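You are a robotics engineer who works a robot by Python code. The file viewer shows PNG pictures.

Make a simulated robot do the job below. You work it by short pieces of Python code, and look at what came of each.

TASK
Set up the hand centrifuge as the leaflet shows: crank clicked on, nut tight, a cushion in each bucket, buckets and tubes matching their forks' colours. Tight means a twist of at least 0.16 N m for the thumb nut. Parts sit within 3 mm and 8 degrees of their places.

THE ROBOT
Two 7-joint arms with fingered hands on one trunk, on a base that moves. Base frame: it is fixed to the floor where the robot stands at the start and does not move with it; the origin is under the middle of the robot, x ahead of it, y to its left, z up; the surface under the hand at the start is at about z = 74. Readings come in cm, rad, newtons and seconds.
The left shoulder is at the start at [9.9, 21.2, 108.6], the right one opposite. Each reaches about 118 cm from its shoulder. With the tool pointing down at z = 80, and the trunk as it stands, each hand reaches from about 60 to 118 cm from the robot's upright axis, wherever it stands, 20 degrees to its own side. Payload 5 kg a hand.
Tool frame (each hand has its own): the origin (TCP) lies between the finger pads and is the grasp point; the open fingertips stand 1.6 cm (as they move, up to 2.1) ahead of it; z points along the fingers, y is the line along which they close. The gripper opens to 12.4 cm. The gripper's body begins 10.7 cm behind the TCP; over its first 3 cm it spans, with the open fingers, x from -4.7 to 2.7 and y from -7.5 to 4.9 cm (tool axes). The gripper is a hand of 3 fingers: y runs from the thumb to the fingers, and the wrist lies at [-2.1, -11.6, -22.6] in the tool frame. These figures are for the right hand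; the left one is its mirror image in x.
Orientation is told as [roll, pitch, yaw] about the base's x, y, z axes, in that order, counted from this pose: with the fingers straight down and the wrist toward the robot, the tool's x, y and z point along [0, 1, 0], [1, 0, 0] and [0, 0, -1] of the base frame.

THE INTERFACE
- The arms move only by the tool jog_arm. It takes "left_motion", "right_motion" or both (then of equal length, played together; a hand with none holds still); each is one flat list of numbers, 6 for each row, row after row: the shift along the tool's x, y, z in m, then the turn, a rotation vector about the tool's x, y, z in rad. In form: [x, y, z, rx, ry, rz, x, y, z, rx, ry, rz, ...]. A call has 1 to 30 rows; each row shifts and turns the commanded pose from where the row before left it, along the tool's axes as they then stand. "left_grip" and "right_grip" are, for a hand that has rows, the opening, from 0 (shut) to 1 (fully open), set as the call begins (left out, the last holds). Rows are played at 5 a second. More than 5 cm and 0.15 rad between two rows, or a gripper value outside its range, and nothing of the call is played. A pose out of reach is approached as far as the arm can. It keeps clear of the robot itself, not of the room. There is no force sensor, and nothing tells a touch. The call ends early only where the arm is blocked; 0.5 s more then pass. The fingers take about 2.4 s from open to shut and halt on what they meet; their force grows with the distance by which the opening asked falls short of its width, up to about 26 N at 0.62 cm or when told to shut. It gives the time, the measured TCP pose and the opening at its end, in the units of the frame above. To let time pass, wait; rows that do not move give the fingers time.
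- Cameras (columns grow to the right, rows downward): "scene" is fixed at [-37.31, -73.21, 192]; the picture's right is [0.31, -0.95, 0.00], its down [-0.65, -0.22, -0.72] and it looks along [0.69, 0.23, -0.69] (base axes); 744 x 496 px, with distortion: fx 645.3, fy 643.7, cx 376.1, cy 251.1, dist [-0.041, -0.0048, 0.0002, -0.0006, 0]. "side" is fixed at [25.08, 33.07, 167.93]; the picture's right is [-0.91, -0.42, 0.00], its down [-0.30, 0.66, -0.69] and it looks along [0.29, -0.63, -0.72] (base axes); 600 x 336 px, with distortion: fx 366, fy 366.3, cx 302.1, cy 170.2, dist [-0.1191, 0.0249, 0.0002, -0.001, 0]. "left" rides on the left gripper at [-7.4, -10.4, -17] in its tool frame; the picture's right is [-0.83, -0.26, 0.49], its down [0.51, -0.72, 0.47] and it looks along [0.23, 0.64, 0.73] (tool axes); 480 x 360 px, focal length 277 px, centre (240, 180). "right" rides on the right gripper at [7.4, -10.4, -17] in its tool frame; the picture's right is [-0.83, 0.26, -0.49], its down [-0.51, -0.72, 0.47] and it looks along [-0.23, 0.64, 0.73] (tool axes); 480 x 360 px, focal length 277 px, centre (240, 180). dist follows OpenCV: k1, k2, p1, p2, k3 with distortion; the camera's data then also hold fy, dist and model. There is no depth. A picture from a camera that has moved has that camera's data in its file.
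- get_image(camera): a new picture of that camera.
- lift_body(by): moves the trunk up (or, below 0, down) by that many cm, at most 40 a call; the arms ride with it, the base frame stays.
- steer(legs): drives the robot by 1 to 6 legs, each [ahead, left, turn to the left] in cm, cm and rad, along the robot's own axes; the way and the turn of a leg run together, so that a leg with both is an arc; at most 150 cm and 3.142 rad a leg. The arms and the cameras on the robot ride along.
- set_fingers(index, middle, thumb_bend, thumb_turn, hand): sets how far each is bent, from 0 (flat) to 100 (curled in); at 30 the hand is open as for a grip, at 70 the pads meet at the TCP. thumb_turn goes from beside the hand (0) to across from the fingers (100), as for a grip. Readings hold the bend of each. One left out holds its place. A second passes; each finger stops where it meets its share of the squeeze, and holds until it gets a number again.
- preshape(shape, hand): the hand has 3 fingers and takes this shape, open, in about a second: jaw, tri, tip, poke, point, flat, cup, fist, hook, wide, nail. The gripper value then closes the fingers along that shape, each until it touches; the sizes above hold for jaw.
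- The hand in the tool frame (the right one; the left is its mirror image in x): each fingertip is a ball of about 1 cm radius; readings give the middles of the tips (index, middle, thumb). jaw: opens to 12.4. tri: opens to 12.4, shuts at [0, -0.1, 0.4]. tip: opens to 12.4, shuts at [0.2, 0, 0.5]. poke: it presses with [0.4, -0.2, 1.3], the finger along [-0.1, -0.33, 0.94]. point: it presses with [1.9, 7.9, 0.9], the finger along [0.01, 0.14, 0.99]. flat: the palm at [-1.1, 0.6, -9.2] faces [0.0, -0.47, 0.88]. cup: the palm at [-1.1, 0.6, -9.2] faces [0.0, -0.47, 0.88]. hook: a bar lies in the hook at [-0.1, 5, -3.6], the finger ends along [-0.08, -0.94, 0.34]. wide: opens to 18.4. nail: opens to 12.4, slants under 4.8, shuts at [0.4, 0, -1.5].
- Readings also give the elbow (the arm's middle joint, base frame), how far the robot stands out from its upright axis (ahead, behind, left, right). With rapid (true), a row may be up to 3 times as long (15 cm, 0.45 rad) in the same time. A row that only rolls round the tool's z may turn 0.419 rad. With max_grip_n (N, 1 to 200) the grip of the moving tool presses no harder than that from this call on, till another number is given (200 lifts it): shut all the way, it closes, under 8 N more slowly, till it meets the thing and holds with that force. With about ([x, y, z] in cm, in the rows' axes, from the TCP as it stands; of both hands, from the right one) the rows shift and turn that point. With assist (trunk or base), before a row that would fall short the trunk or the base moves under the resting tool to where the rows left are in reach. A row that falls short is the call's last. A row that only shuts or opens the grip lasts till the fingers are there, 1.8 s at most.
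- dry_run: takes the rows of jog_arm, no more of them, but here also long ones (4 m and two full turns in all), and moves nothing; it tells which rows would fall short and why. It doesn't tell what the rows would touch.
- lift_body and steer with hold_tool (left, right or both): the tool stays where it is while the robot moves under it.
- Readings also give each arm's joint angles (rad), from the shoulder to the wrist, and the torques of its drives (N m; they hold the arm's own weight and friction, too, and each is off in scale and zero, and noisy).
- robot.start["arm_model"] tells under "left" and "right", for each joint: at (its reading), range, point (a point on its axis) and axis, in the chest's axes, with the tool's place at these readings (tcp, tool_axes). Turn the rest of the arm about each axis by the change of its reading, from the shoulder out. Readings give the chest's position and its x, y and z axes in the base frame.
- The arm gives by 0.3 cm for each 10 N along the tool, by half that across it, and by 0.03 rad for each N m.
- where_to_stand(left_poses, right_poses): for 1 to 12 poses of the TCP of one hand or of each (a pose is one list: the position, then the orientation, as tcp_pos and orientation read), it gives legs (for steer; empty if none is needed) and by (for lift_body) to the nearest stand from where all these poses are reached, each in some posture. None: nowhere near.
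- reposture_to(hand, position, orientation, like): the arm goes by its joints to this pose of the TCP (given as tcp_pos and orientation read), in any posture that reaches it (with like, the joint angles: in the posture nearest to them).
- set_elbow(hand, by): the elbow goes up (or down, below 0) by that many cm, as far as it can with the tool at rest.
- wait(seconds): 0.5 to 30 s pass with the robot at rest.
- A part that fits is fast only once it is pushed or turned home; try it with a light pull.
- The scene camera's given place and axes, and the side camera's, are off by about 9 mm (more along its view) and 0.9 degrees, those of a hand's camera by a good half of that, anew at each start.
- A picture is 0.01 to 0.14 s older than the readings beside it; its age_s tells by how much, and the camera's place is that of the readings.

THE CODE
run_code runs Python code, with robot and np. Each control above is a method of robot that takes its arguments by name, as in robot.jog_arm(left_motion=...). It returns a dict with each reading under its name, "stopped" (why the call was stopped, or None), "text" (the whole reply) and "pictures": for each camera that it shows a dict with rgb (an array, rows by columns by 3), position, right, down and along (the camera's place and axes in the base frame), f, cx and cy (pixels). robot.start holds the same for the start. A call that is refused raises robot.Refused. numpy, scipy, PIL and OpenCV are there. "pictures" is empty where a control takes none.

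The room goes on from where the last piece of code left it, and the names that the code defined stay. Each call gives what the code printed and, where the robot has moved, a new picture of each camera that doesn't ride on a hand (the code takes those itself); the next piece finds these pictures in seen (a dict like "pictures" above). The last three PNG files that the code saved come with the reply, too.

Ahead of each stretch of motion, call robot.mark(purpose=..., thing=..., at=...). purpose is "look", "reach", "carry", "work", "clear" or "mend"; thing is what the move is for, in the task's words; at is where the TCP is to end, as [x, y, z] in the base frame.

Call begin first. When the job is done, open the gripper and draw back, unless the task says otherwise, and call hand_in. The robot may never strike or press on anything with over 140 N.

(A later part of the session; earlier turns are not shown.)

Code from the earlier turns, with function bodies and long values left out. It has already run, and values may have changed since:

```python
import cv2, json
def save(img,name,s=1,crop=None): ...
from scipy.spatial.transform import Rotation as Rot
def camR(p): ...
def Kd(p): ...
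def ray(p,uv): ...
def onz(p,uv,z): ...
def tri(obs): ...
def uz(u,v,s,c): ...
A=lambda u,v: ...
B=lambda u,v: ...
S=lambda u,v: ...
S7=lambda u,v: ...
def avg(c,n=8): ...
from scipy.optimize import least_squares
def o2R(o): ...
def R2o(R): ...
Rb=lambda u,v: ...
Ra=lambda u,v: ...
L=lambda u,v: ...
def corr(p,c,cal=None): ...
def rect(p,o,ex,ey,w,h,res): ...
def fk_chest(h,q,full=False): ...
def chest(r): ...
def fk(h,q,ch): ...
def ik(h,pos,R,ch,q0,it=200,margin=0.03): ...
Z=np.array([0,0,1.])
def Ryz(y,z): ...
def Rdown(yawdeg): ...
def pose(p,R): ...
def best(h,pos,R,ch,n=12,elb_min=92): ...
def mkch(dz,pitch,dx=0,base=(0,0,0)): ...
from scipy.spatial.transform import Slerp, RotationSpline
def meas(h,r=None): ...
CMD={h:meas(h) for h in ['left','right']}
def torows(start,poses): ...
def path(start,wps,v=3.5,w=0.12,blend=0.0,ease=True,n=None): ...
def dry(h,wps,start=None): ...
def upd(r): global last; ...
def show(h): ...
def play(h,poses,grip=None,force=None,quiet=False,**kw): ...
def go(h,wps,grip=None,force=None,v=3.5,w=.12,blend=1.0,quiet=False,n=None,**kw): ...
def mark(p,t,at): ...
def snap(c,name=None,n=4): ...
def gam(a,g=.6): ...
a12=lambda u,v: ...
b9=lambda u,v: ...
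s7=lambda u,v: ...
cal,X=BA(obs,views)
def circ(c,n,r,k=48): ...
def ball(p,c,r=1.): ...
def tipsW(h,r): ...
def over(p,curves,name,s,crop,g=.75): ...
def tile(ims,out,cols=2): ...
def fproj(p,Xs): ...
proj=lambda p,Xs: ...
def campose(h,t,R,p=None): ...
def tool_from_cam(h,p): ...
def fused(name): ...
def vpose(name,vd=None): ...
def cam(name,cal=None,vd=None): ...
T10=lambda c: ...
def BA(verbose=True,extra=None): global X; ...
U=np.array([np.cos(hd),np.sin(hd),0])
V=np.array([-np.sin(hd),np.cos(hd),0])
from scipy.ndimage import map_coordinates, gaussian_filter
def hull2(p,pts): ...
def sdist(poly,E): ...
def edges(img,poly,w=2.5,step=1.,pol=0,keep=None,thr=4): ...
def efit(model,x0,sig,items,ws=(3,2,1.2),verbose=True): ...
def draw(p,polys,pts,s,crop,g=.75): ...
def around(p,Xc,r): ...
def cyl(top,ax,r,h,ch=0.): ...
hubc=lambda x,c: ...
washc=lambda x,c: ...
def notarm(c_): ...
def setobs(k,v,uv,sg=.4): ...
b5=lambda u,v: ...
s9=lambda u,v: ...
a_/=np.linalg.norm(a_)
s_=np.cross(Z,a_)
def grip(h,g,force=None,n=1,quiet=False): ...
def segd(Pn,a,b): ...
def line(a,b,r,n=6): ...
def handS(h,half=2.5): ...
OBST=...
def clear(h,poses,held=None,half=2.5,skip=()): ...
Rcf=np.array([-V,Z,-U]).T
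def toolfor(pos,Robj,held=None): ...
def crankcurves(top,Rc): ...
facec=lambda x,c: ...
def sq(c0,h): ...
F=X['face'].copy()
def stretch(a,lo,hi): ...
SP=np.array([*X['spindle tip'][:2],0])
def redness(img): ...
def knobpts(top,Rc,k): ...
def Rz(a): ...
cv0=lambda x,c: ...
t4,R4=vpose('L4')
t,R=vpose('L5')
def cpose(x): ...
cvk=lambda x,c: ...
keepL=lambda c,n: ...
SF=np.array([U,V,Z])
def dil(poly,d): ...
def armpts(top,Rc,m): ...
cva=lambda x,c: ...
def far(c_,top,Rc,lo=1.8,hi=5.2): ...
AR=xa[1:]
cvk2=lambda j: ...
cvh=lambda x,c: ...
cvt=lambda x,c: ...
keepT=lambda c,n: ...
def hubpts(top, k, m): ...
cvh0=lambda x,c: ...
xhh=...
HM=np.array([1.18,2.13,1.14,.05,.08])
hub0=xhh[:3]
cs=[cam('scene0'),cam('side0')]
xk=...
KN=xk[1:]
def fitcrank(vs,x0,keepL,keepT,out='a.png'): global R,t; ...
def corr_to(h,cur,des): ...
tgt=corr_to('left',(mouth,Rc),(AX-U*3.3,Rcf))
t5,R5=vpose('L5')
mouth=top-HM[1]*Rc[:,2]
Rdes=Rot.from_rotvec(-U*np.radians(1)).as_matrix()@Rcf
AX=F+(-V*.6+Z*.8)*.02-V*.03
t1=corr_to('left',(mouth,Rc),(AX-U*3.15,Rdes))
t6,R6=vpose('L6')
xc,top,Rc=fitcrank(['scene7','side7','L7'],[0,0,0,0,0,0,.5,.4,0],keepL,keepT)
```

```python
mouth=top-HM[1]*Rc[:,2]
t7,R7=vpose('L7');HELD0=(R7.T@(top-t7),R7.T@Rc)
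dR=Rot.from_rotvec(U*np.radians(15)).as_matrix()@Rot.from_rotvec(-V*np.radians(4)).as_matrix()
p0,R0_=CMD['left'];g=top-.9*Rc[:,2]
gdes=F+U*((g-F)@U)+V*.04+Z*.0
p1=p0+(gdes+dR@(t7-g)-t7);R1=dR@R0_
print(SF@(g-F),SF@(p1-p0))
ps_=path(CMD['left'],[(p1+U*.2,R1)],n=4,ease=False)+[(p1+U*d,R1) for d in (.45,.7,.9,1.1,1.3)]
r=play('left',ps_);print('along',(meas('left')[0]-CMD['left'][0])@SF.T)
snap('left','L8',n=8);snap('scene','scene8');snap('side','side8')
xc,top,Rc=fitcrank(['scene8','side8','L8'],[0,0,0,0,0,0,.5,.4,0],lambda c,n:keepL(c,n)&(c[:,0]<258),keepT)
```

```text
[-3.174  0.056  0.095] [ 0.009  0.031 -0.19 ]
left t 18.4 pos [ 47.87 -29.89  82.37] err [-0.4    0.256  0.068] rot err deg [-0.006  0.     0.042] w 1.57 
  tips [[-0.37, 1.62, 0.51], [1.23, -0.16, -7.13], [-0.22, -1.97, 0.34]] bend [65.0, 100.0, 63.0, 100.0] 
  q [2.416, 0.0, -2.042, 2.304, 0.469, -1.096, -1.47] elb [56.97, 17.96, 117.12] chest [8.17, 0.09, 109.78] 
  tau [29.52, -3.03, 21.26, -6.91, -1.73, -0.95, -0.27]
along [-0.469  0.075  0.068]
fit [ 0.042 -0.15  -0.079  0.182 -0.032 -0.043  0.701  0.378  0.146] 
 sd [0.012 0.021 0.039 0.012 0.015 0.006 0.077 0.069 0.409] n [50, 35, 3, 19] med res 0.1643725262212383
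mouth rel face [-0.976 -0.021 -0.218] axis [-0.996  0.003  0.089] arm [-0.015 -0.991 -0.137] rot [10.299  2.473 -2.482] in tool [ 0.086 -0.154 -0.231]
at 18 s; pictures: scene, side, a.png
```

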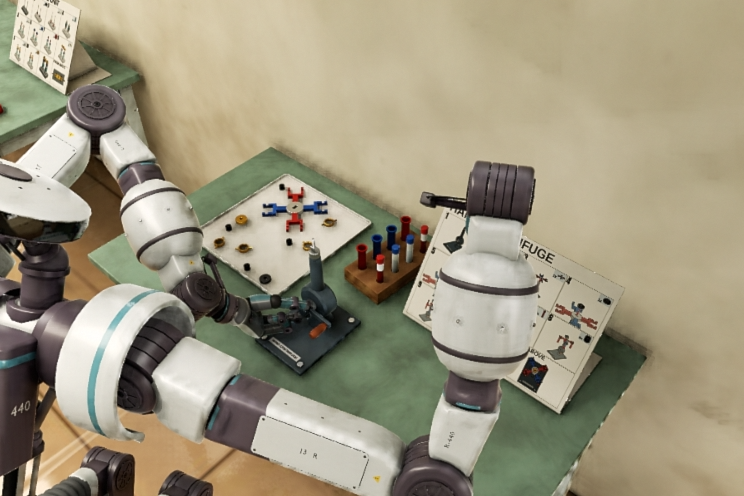

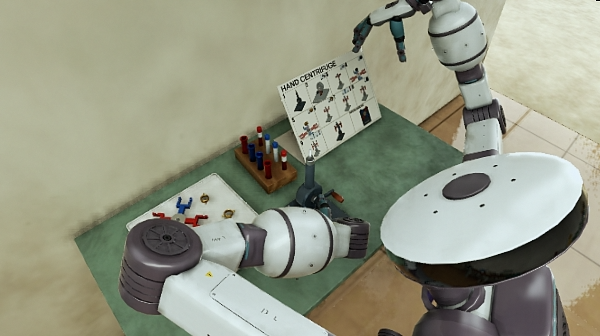

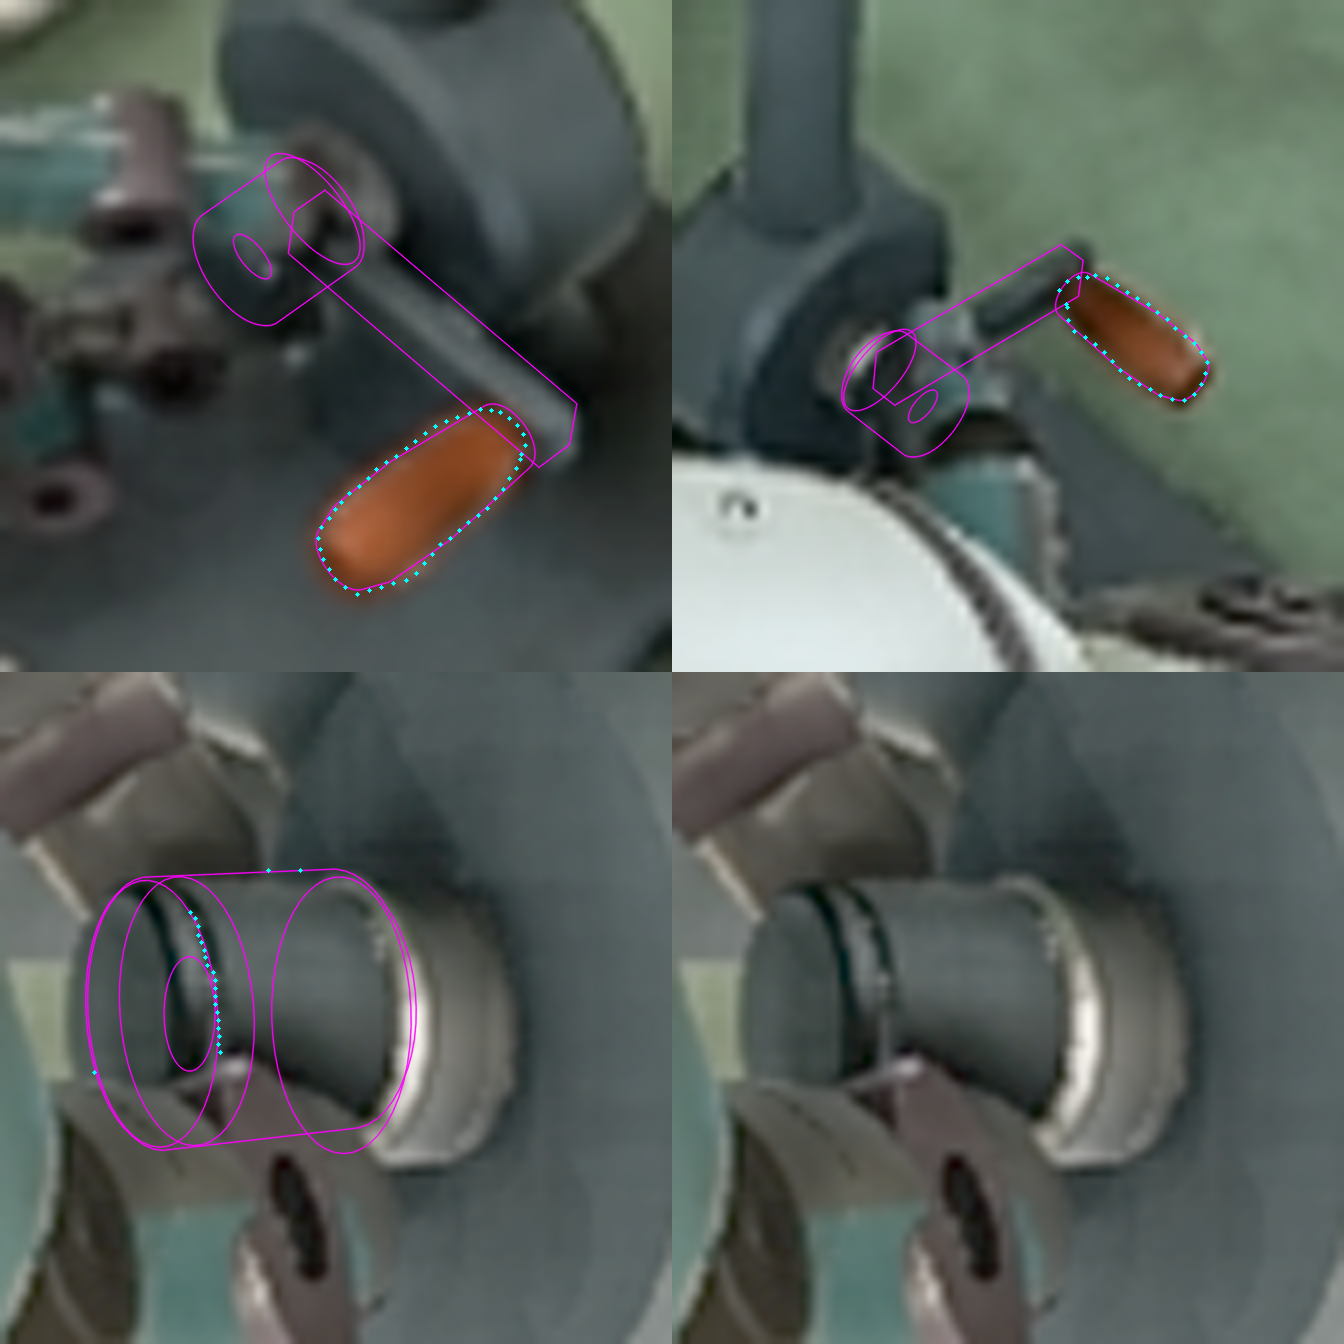

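```python
def profile(v,ang=0,r=1.2,us=np.arange(-4.2,.3,.02),F_=None):
    c=cam(v);F_=F if F_ is None else F_
    d=c['position']-F_;d-=U*(d@U);d/=np.linalg.norm(d);e=np.cross(U,d)
    n=d*np.cos(ang)+e*np.sin(ang)
    uv=proj(c,F_+n*r+us[:,None]*U);return us,map_coordinates(c['rgb'].astype(float).mean(2),[uv[:,1],uv[:,0]],order=3)
def unwrap(v,r=1.2):
    c=cam(v);d=c['position']-F;d-=U*(d@U);d/=np.linalg.norm(d);e=np.cross(U,d)
    us=np.arange(-5,.5,.005);an=np.linspace(-1.3,1.3,300)
    Xs=F+(np.cos(an)[:,None,None]*d+np.sin(an)[:,None,None]*e)*r+us[None,:,None]*U
    uv=proj(c,Xs.reshape(-1,3)).reshape(300,-1,2).astype(np.float32)
    a=cv2.remap(gam(c['rgb'],.55),uv[...,0],uv[...,1],cv2.INTER_CUBIC)
    for u in np.arange(-5,.5,.5):
        x=int((u+5)/.005);cv2.line(a,(x,0),(x,25),(255,0,255),1);cv2.putText(a,'%.1f'%u,(x+2,20),0,.45,(255,255,0),1)
    return a
tile([unwrap(v) for v in ['L5','L6','L7','L8']],'a.png',1)
```

```text
at 18 s; pictures: a.png
```

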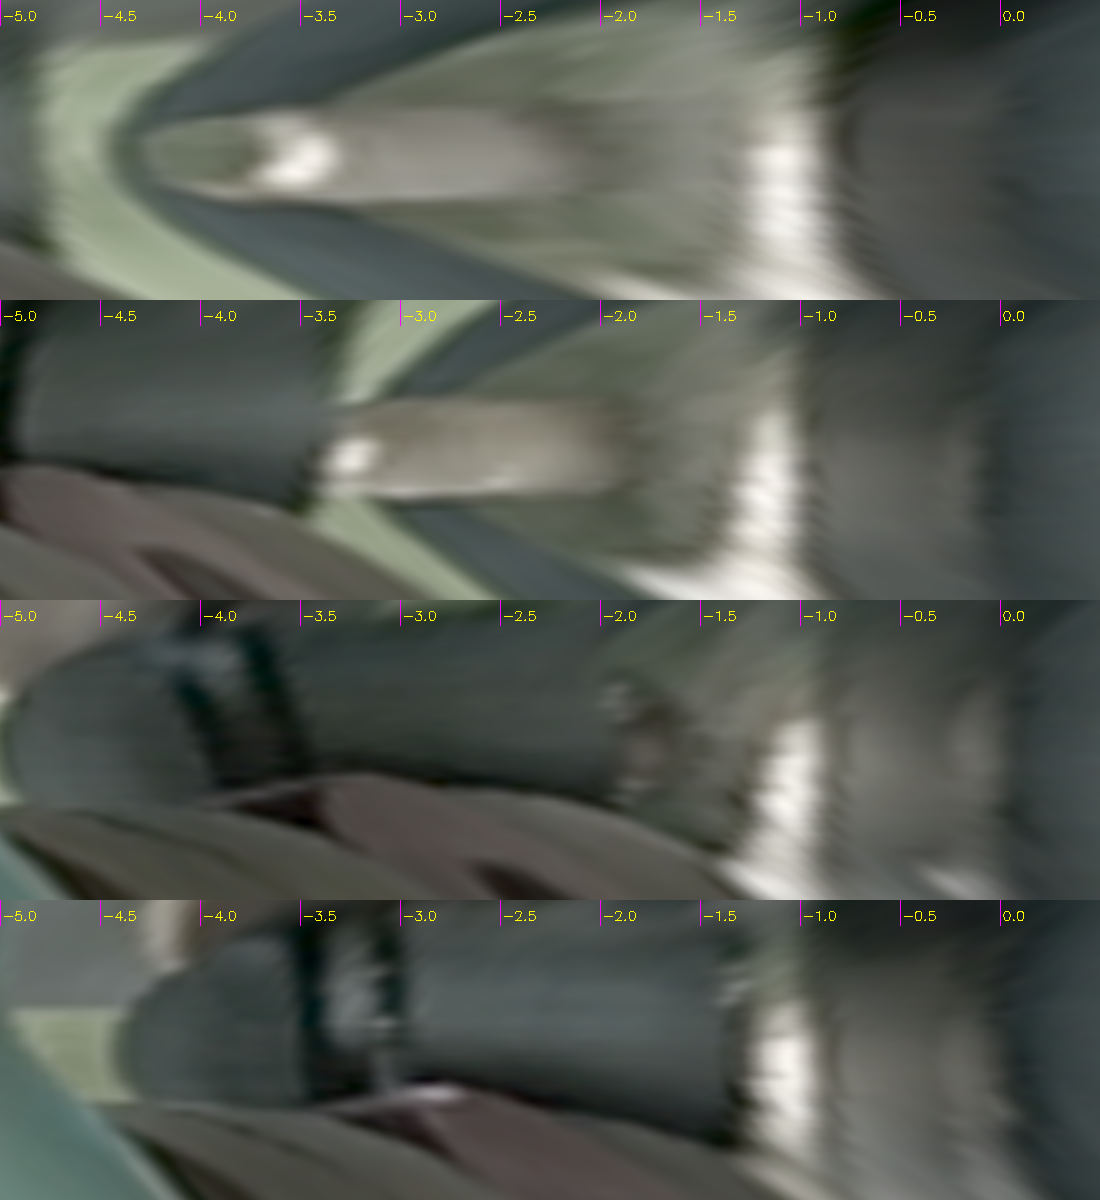

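```python
def crankangle(vs,a0=0,u0=-3.4,out=None):
    cs=[cam(v) for v in vs]
    pz=lambda x:(F+U*x[0],Rot.from_rotvec(U*x[1]).as_matrix()@Rcf)
    cv_=lambda j:(lambda x,c:dil(hull2(c,knobpts(*pz(x),KN)),x[2+j]))
    x,Es=efit(None,[u0,a0]+[.5]*len(cs),[.5,.5]+[.4]*len(cs),[dict(cam=c,curve=cv_(j),img=redness(c['rgb']),pol=-1) for j,c in enumerate(cs)],ws=(3,2,1.5,1.2))
    print('hub top u',x[0],'arm below level, deg',np.degrees(x[1]))
    if out: tile([draw(c,[cv_(j)(x,c),hull2(c,hubpts(pz(x)[0],-U,HM))],[E],10,around(c,F-U*3-V*3,32),g=.6) for j,(c,E) in enumerate(zip(cs,Es))],out)
    return x
crankangle(['scene8','side8'],.13,out='a.png');crankangle(['scene7','side7'],-.3,-4)
```

```text
fit [-3.194  0.118  0.703  0.362] 
 sd [0.037 0.004 0.072 0.066] n [51, 35] med res 0.11644432177451847
hub top u -3.1936511942821566 arm below level, deg 6.773983331924566
fit [-3.838 -0.367  0.396  0.199] 
 sd [0.032 0.006 0.095 0.125] n [48, 35] med res 0.330568227107686
hub top u -3.837751291675024 arm below level, deg -21.03889499857552
at 18 s; pictures: a.png
```

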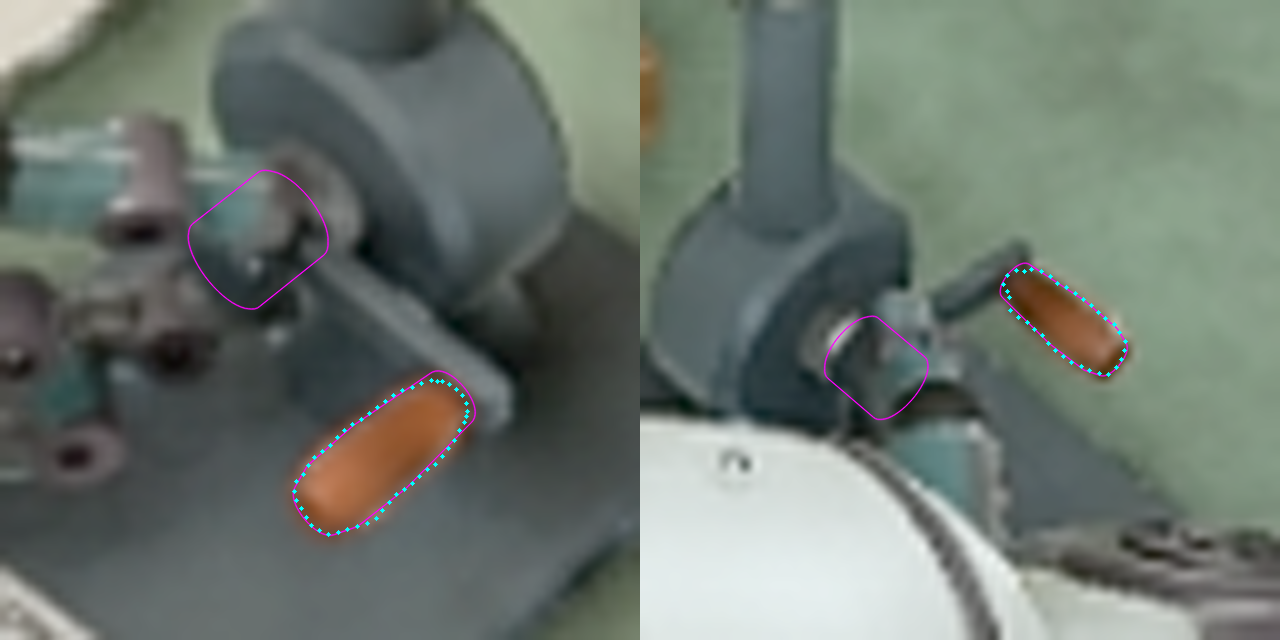

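```python
def rotabout(pose_,c,rv):
    dR=Rot.from_rotvec(rv).as_matrix();return c+dR@(pose_[0]-c),dR@pose_[1]
p1,R1=rotabout(CMD['left'],F,-U*np.radians(6.5))
ps_=path(CMD['left'],[(p1,R1)],n=2,ease=False)+[(p1+U*.18,R1),(p1+U*.36,R1)]
r=play('left',ps_);print('along',(meas('left')[0]-CMD['left'][0])@SF.T)
snap('left','L9',n=6);snap('scene','scene9');snap('side','side9');crankangle(['scene9','side9'],.05,-3.2)
e=(meas('left')[0]-CMD['left'][0])@U
r=go('left',[(CMD['left'][0]+U*(e-.4),R1)],n=4);print('along',(meas('left')[0]-CMD['left'][0])@SF.T)
snap('left','L10',n=6);snap('scene','scene10');snap('side','side10');crankangle(['scene10','side10'],.05,-3.2)
tile([unwrap(v) for v in ['L8','L9','L10']],'a.png',1)
```

```text
left t 19.4 pos [ 47.98 -29.86  82.39] err [-0.61   0.453  0.058] rot err deg [0.314 0.202 0.162] w 1.6 
  tips [[-0.37, 1.62, 0.51], [1.23, -0.16, -7.13], [-0.03, -2.01, 0.29]] bend [65.0, 100.0, 63.0, 100.0] 
  q [2.353, 0.054, -2.039, 2.309, 0.365, -1.054, -1.424] elb [57.34, 20.71, 114.06] chest [8.19, 0.09, 109.78] 
  tau [32.22, -3.57, 25.91, -7.8, -2.66, -1.31, -0.22]
along [-0.74   0.171  0.058]
fit [-3.289  0.115  0.612  0.318] 
 sd [0.036 0.004 0.065 0.07 ] n [50, 35] med res 0.11998034773566042
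hub top u -3.2893908759734813 arm below level, deg 6.596687217913922
left t 20.7 pos [ 47.86 -29.95  82.29] err [ 0.315 -0.093 -0.042] rot err deg [ 0.17  -0.084  0.329] w 1.59 
  tips [[-0.37, 1.62, 0.51], [1.23, -0.16, -7.13], [-0.1, -2.19, 0.24]] bend [66.0, 100.0, 63.0, 100.0] 
  q [2.347, 0.051, -2.037, 2.318, 0.354, -1.075, -1.419] elb [57.57, 20.17, 113.92] chest [8.3, 0.11, 109.71] 
  tau [26.4, -10.17, 22.76, 2.87, -1.03, 1.61, -0.25]
along [ 0.326  0.041 -0.042]
fit [-3.246  0.115  0.667  0.29 ] 
 sd [0.035 0.004 0.067 0.071] n [51, 35] med res 0.12134287880645345
hub top u -3.2463220914251667 arm below level, deg 6.606295573730525
at 21 s; pictures: scene, side, a.png
```

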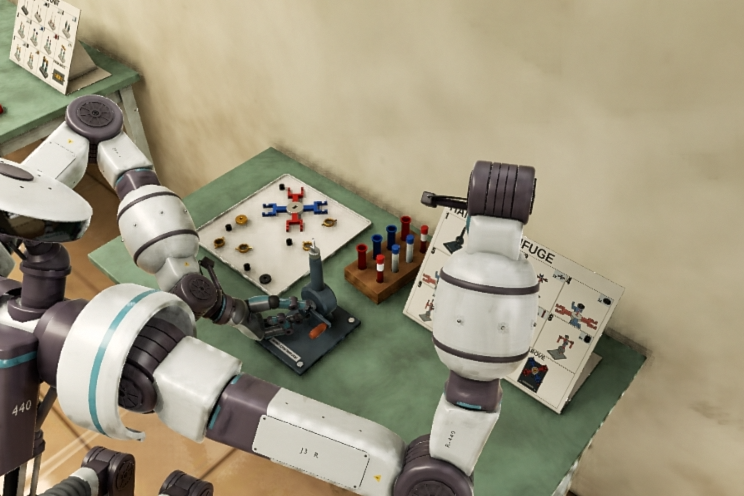

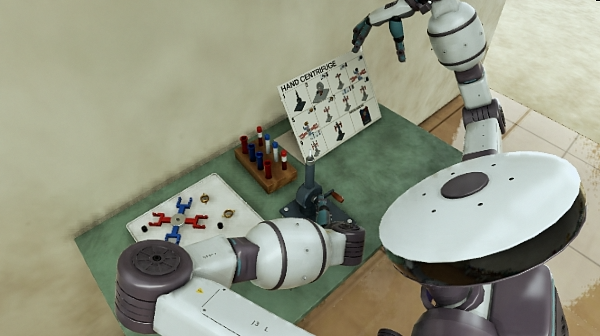

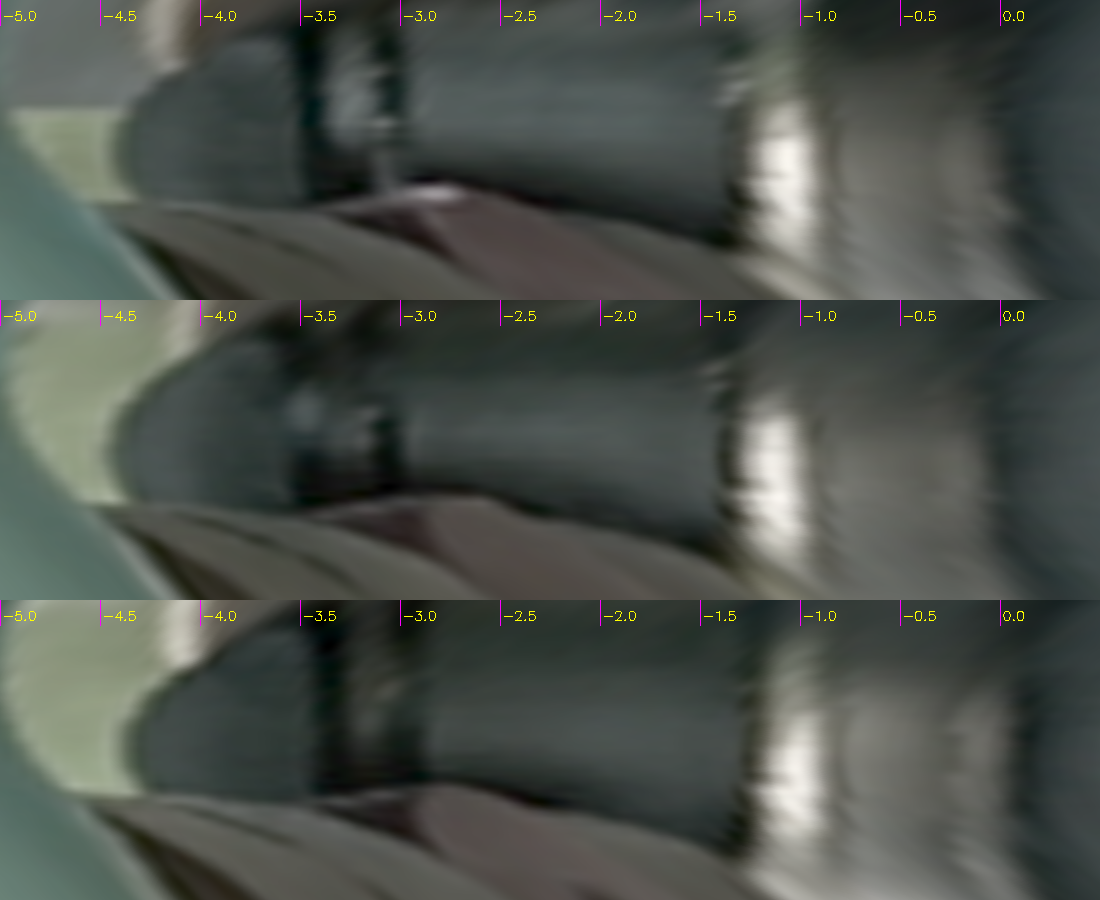

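```python
ims=[]
for v in ['scene10','side10']:
    q=cam(v);ims.append(over(q,[],None,18,around(q,SP+Z*99,18),g=1))
rc=X['rotor c']
for v in ['left0','side1']:
    q=cam(v);a=rect(q,np.array([rc[0]+11,rc[1]+11,75.7]),[0,-1,0],[-1,0,0],22,22,.034);ims.append(a)
tile(ims,'a.png');print(rc)
```

```text
[ 87.681 -10.149  75.708]
at 21 s; pictures: a.png
```

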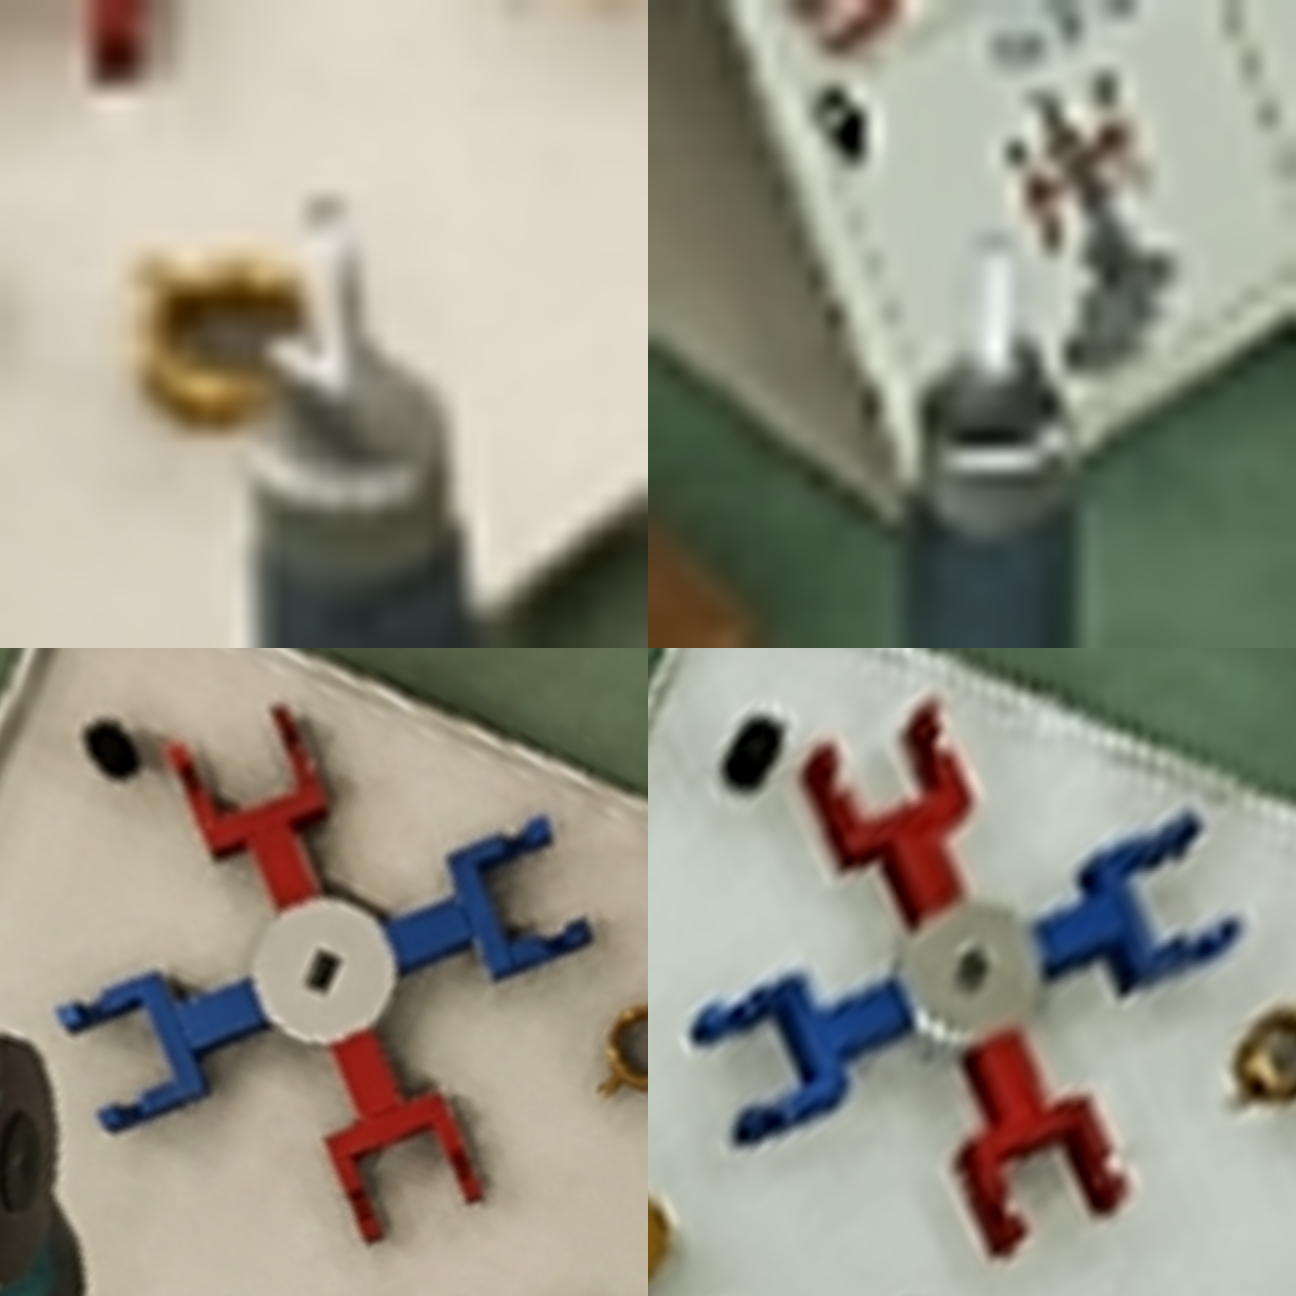

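```python
OBST['crank']=(F-U*1.7,F-U*1.7-V*6.3-Z*.7,1.);OBST['knob']=(F-U*2-V*6-Z*.7,F-U*6-V*6-Z*.7,1.);OBST['hub']=(F-U*1.2,F-U*2.5,1.2)
p0,R0_=CMD['left'];p0=p0+U*.33
mid=(np.array([56,-17,97.]),Ryz(-s_,-Z*np.cos(.35)+a_*np.sin(.35)))
sl=Slerp([0,1],Rot.from_matrix([R0_,mid[1]]))
wps=[(p0-U*3.5+V*1.0,R0_),(np.array([44,-20,87.]),sl(.25).as_matrix()),mid]
ps_=path((p0,R0_),wps,3.5,.13,1.2);print(len(ps_),clear('left',ps_[3:],half=2))
c=corr(campose('left',*mid),'left');print(proj(c,[SP+Z*100,SP+Z*97]))
r=robot.dry_run(left_motion=[float(x) for x in torows(CMD['left'],ps_).ravel()]);print(r['text'])
```

```text
25 [((3.2, 0), ('hand', 'table')), ((3.9, 0), ('hand', 'hub')), ((4.0, 0), ('hand', 'shaft')), ((4.5, 17), ('hand', 'column')), ((4.8, 0), ('hand', 'crank')), ((4.9, 0), ('hand', 'housing'))]
[[252.484  29.468]
 [279.515  51.802]]
left hand would fall short: row 6, 7 (row 6: joint 4 at its end (1 is at the shoulder); short by 0.9 cm and 0.07 rad; another posture of the arm reaches the last pose; with assist the robot looks for a place from which the rows are in reach)
left fingertips at the last pose, as now bent (base frame): [[56.7, -18.4, 96.4], [54.9, -17.4, 104.1], [55.0, -15.1, 96.7]]
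at 21 s; pictures: scene, side
```

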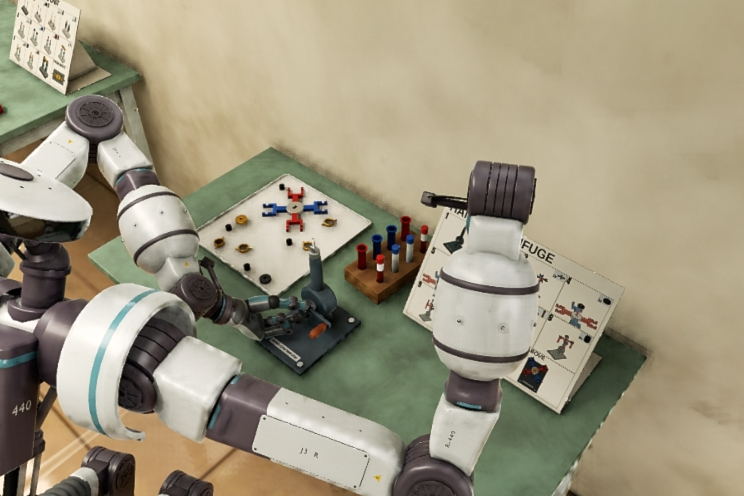

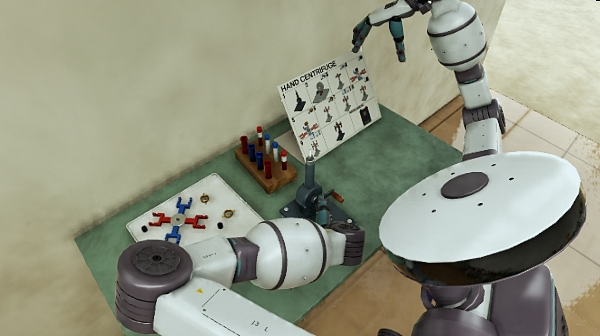

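```python
def dryp(h,ps_):
    out=[]
    if len(ps_)>30: ps_=ps_[1::2]+([ps_[-1]] if len(ps_)%2 else [])
    r=robot.dry_run(**{h+'_motion':[float(x) for x in torows(CMD[h],ps_).ravel()]})
    ok='every row is in reach' in r['text']
    if not ok: print(r['text'].split('\n')[0])
    return ok
wps=[(p0-U*2.2+V*1.2,R0_),(np.array([47.5,-21.5,85.5]),sl(.33).as_matrix()),mid]
ps_=path((p0,R0_),wps,3.5,.13,1.0);print(len(ps_),clear('left',ps_[2:],half=2))
ok=dryp('left',ps_);print(ok)
if ok:
    mark('clear','crank',mid[0])
    play('left',[(p0,R0_)]*4,grip=.36)
    play('left',ps_)
    p=snap('left','L11',n=8);c=cam('L11');save(gam(p['rgb'],.8),'a.png',3)
    over(c,[circ(SP+Z*97.5,Z,1.3),SP+Z*101],'b.png',14,around(c,SP+Z*98.5,40),g=.8)
```

```text
24 [((1.8, 0), ('hand', 'hub')), ((1.9, 0), ('hand', 'table')), ((2.0, 0), ('hand', 'shaft')), ((2.4, 0), ('hand', 'housing')), ((2.6, 0), ('hand', 'crank')), ((3.9, 16), ('hand', 'column'))]
True
left t 22.0 pos [ 47.86 -30.04  82.28] err [ 0.013 -0.051 -0.052] rot err deg [-0.061 -0.057  0.1  ] w 4.31 
  tips [[-0.11, 3.17, 0.49], [1.35, -0.4, -6.35], [0.02, -3.44, 0.32]] bend [55.0, 96.0, 57.0, 100.0] 
  q [2.344, 0.051, -2.037, 2.313, 0.351, -1.07, -1.419] elb [57.65, 20.54, 113.75] chest [8.34, -0.03, 109.68] 
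  tau [28.91, -1.95, 20.79, -0.99, -1.05, -0.31, 0.08]
left t 27.3 pos [ 55.91 -16.94  96.93] err [-0.09  0.06 -0.07] rot err deg [-0.084  0.15  -0.019] w 4.44 
  tips [[-0.11, 3.17, 0.49], [1.29, -0.45, -5.68], [-0.07, -3.35, 0.42]] bend [55.0, 93.0, 55.0, 100.0] 
  q [2.004, 0.239, -1.148, 2.204, 0.935, -1.714, 0.559] elb [56.43, 29.18, 100.81] chest [8.27, 0.07, 109.77] 
  tau [33.85, -6.58, 22.8, -2.76, -0.65, 0.66, 0.16]
at 27 s; pictures: scene, side, a.png, b.png
```

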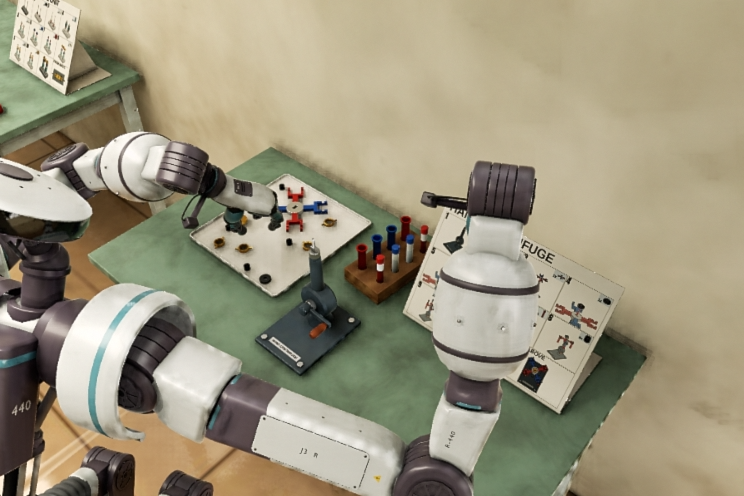

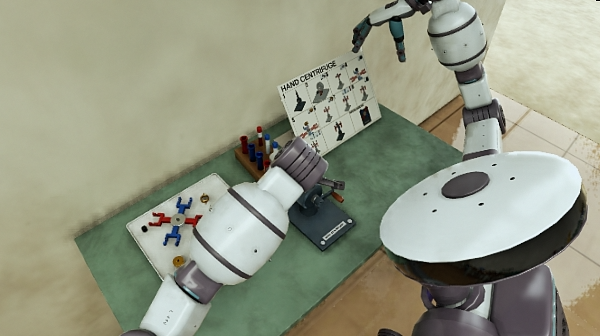

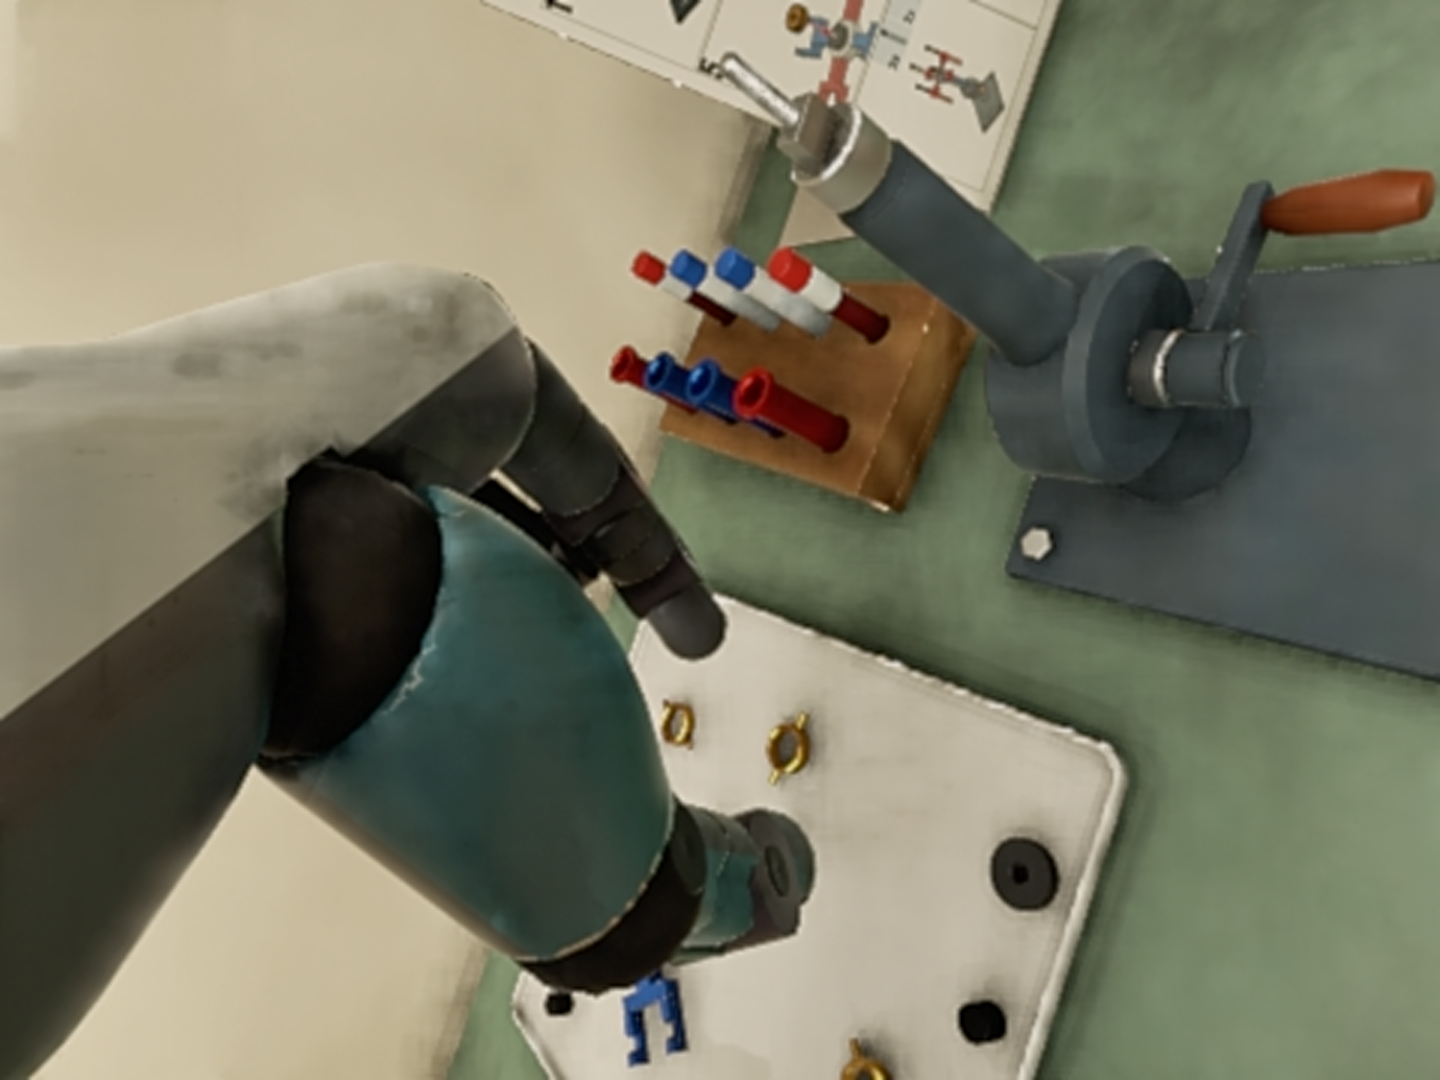

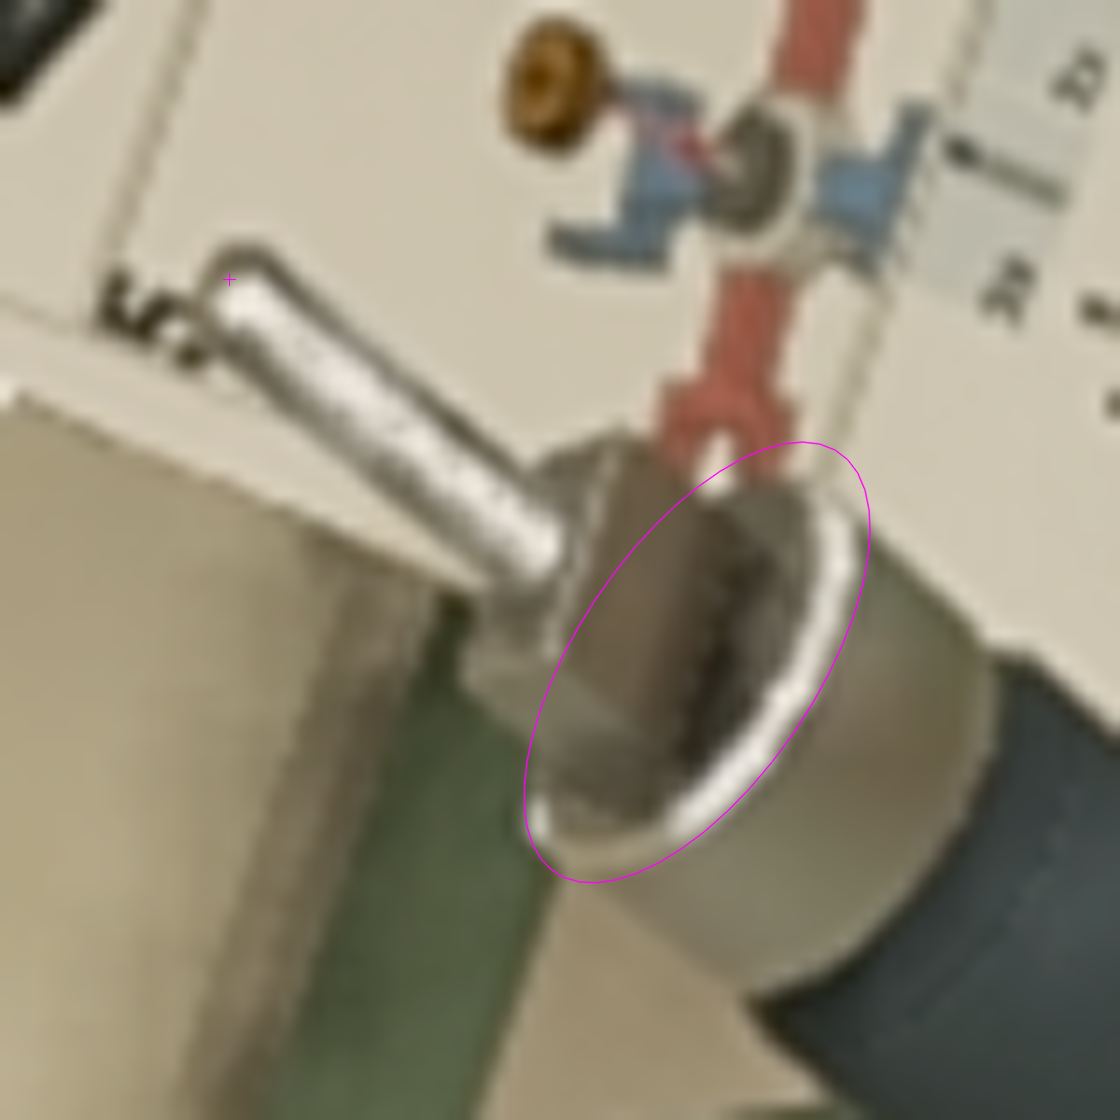

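```python
cr=around(c,SP+Z*98.5,40);b14=lambda u,v:uz(u,v,14,cr[:2]);print(cr)
pts={(1,-1,1):(515,478),(-1,-1,1):(618,432),(-1,1,1):(552,665),(1,1,1):(456,672),(-1,1,0):(668,778)}
def f(x):
    Rt=Rz(x[0]);return np.concatenate([proj(c,SP+Rt@(U*k[0]*x[1]+V*k[1]*x[2])+Z*(x[3] if k[2] else x[4]))[0]-b14(*uv) for k,uv in pts.items()])
s=least_squares(f,[0,.4,.7,98.5,97.5]);print(np.degrees(s.x[0]),s.x[1:],s.fun)
def box(c0,e1,e2,e3):
    P_=lambda a,b,d:c0+a*e1+b*e2+d*e3
    return [np.array([P_(1,1,d),P_(1,-1,d),P_(-1,-1,d),P_(-1,1,d),P_(1,1,d)]) for d in(0,1)]+[np.array([P_(a,b,0),P_(a,b,1)]) for a in(1,-1) for b in(1,-1)]
x=s.x
over(c,box(SP+Z*x[4],Rz(x[0])@U*x[1],Rz(x[0])@V*x[2],Z*(x[3]-x[4]))+[circ(SP+Z*97.5,Z,1.08),circ(SP+Z*97.38,Z,1.2),circ(SP+Z*96.3,Z,1.2),circ(SP+Z*100.9,Z,.3),circ(SP+Z*98.5,Z,.3)],'b.png',14,cr,g=.8)
ims=[over(c,[X[k]],None,10,around(c,X[k],17),g=.8) for k in ['boltBL','washer','cushA','ring4','ring3','bR1','tR1','face']]
crs={k:around(c,X[k],17) for k in ['boltBL','washer','cushA','ring4','ring3','bR1','tR1','face']};tile(ims,'a.png',4)
```

```text
(226, 0, 306, 80)
-1.6210608813775846 [ 0.37   0.645 98.65  97.563] [ 2.139 -2.006  1.046 -0.864 -0.048 -1.432  0.704 -0.228  1.336 -1.644]
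at 27 s; pictures: b.png, a.png
```

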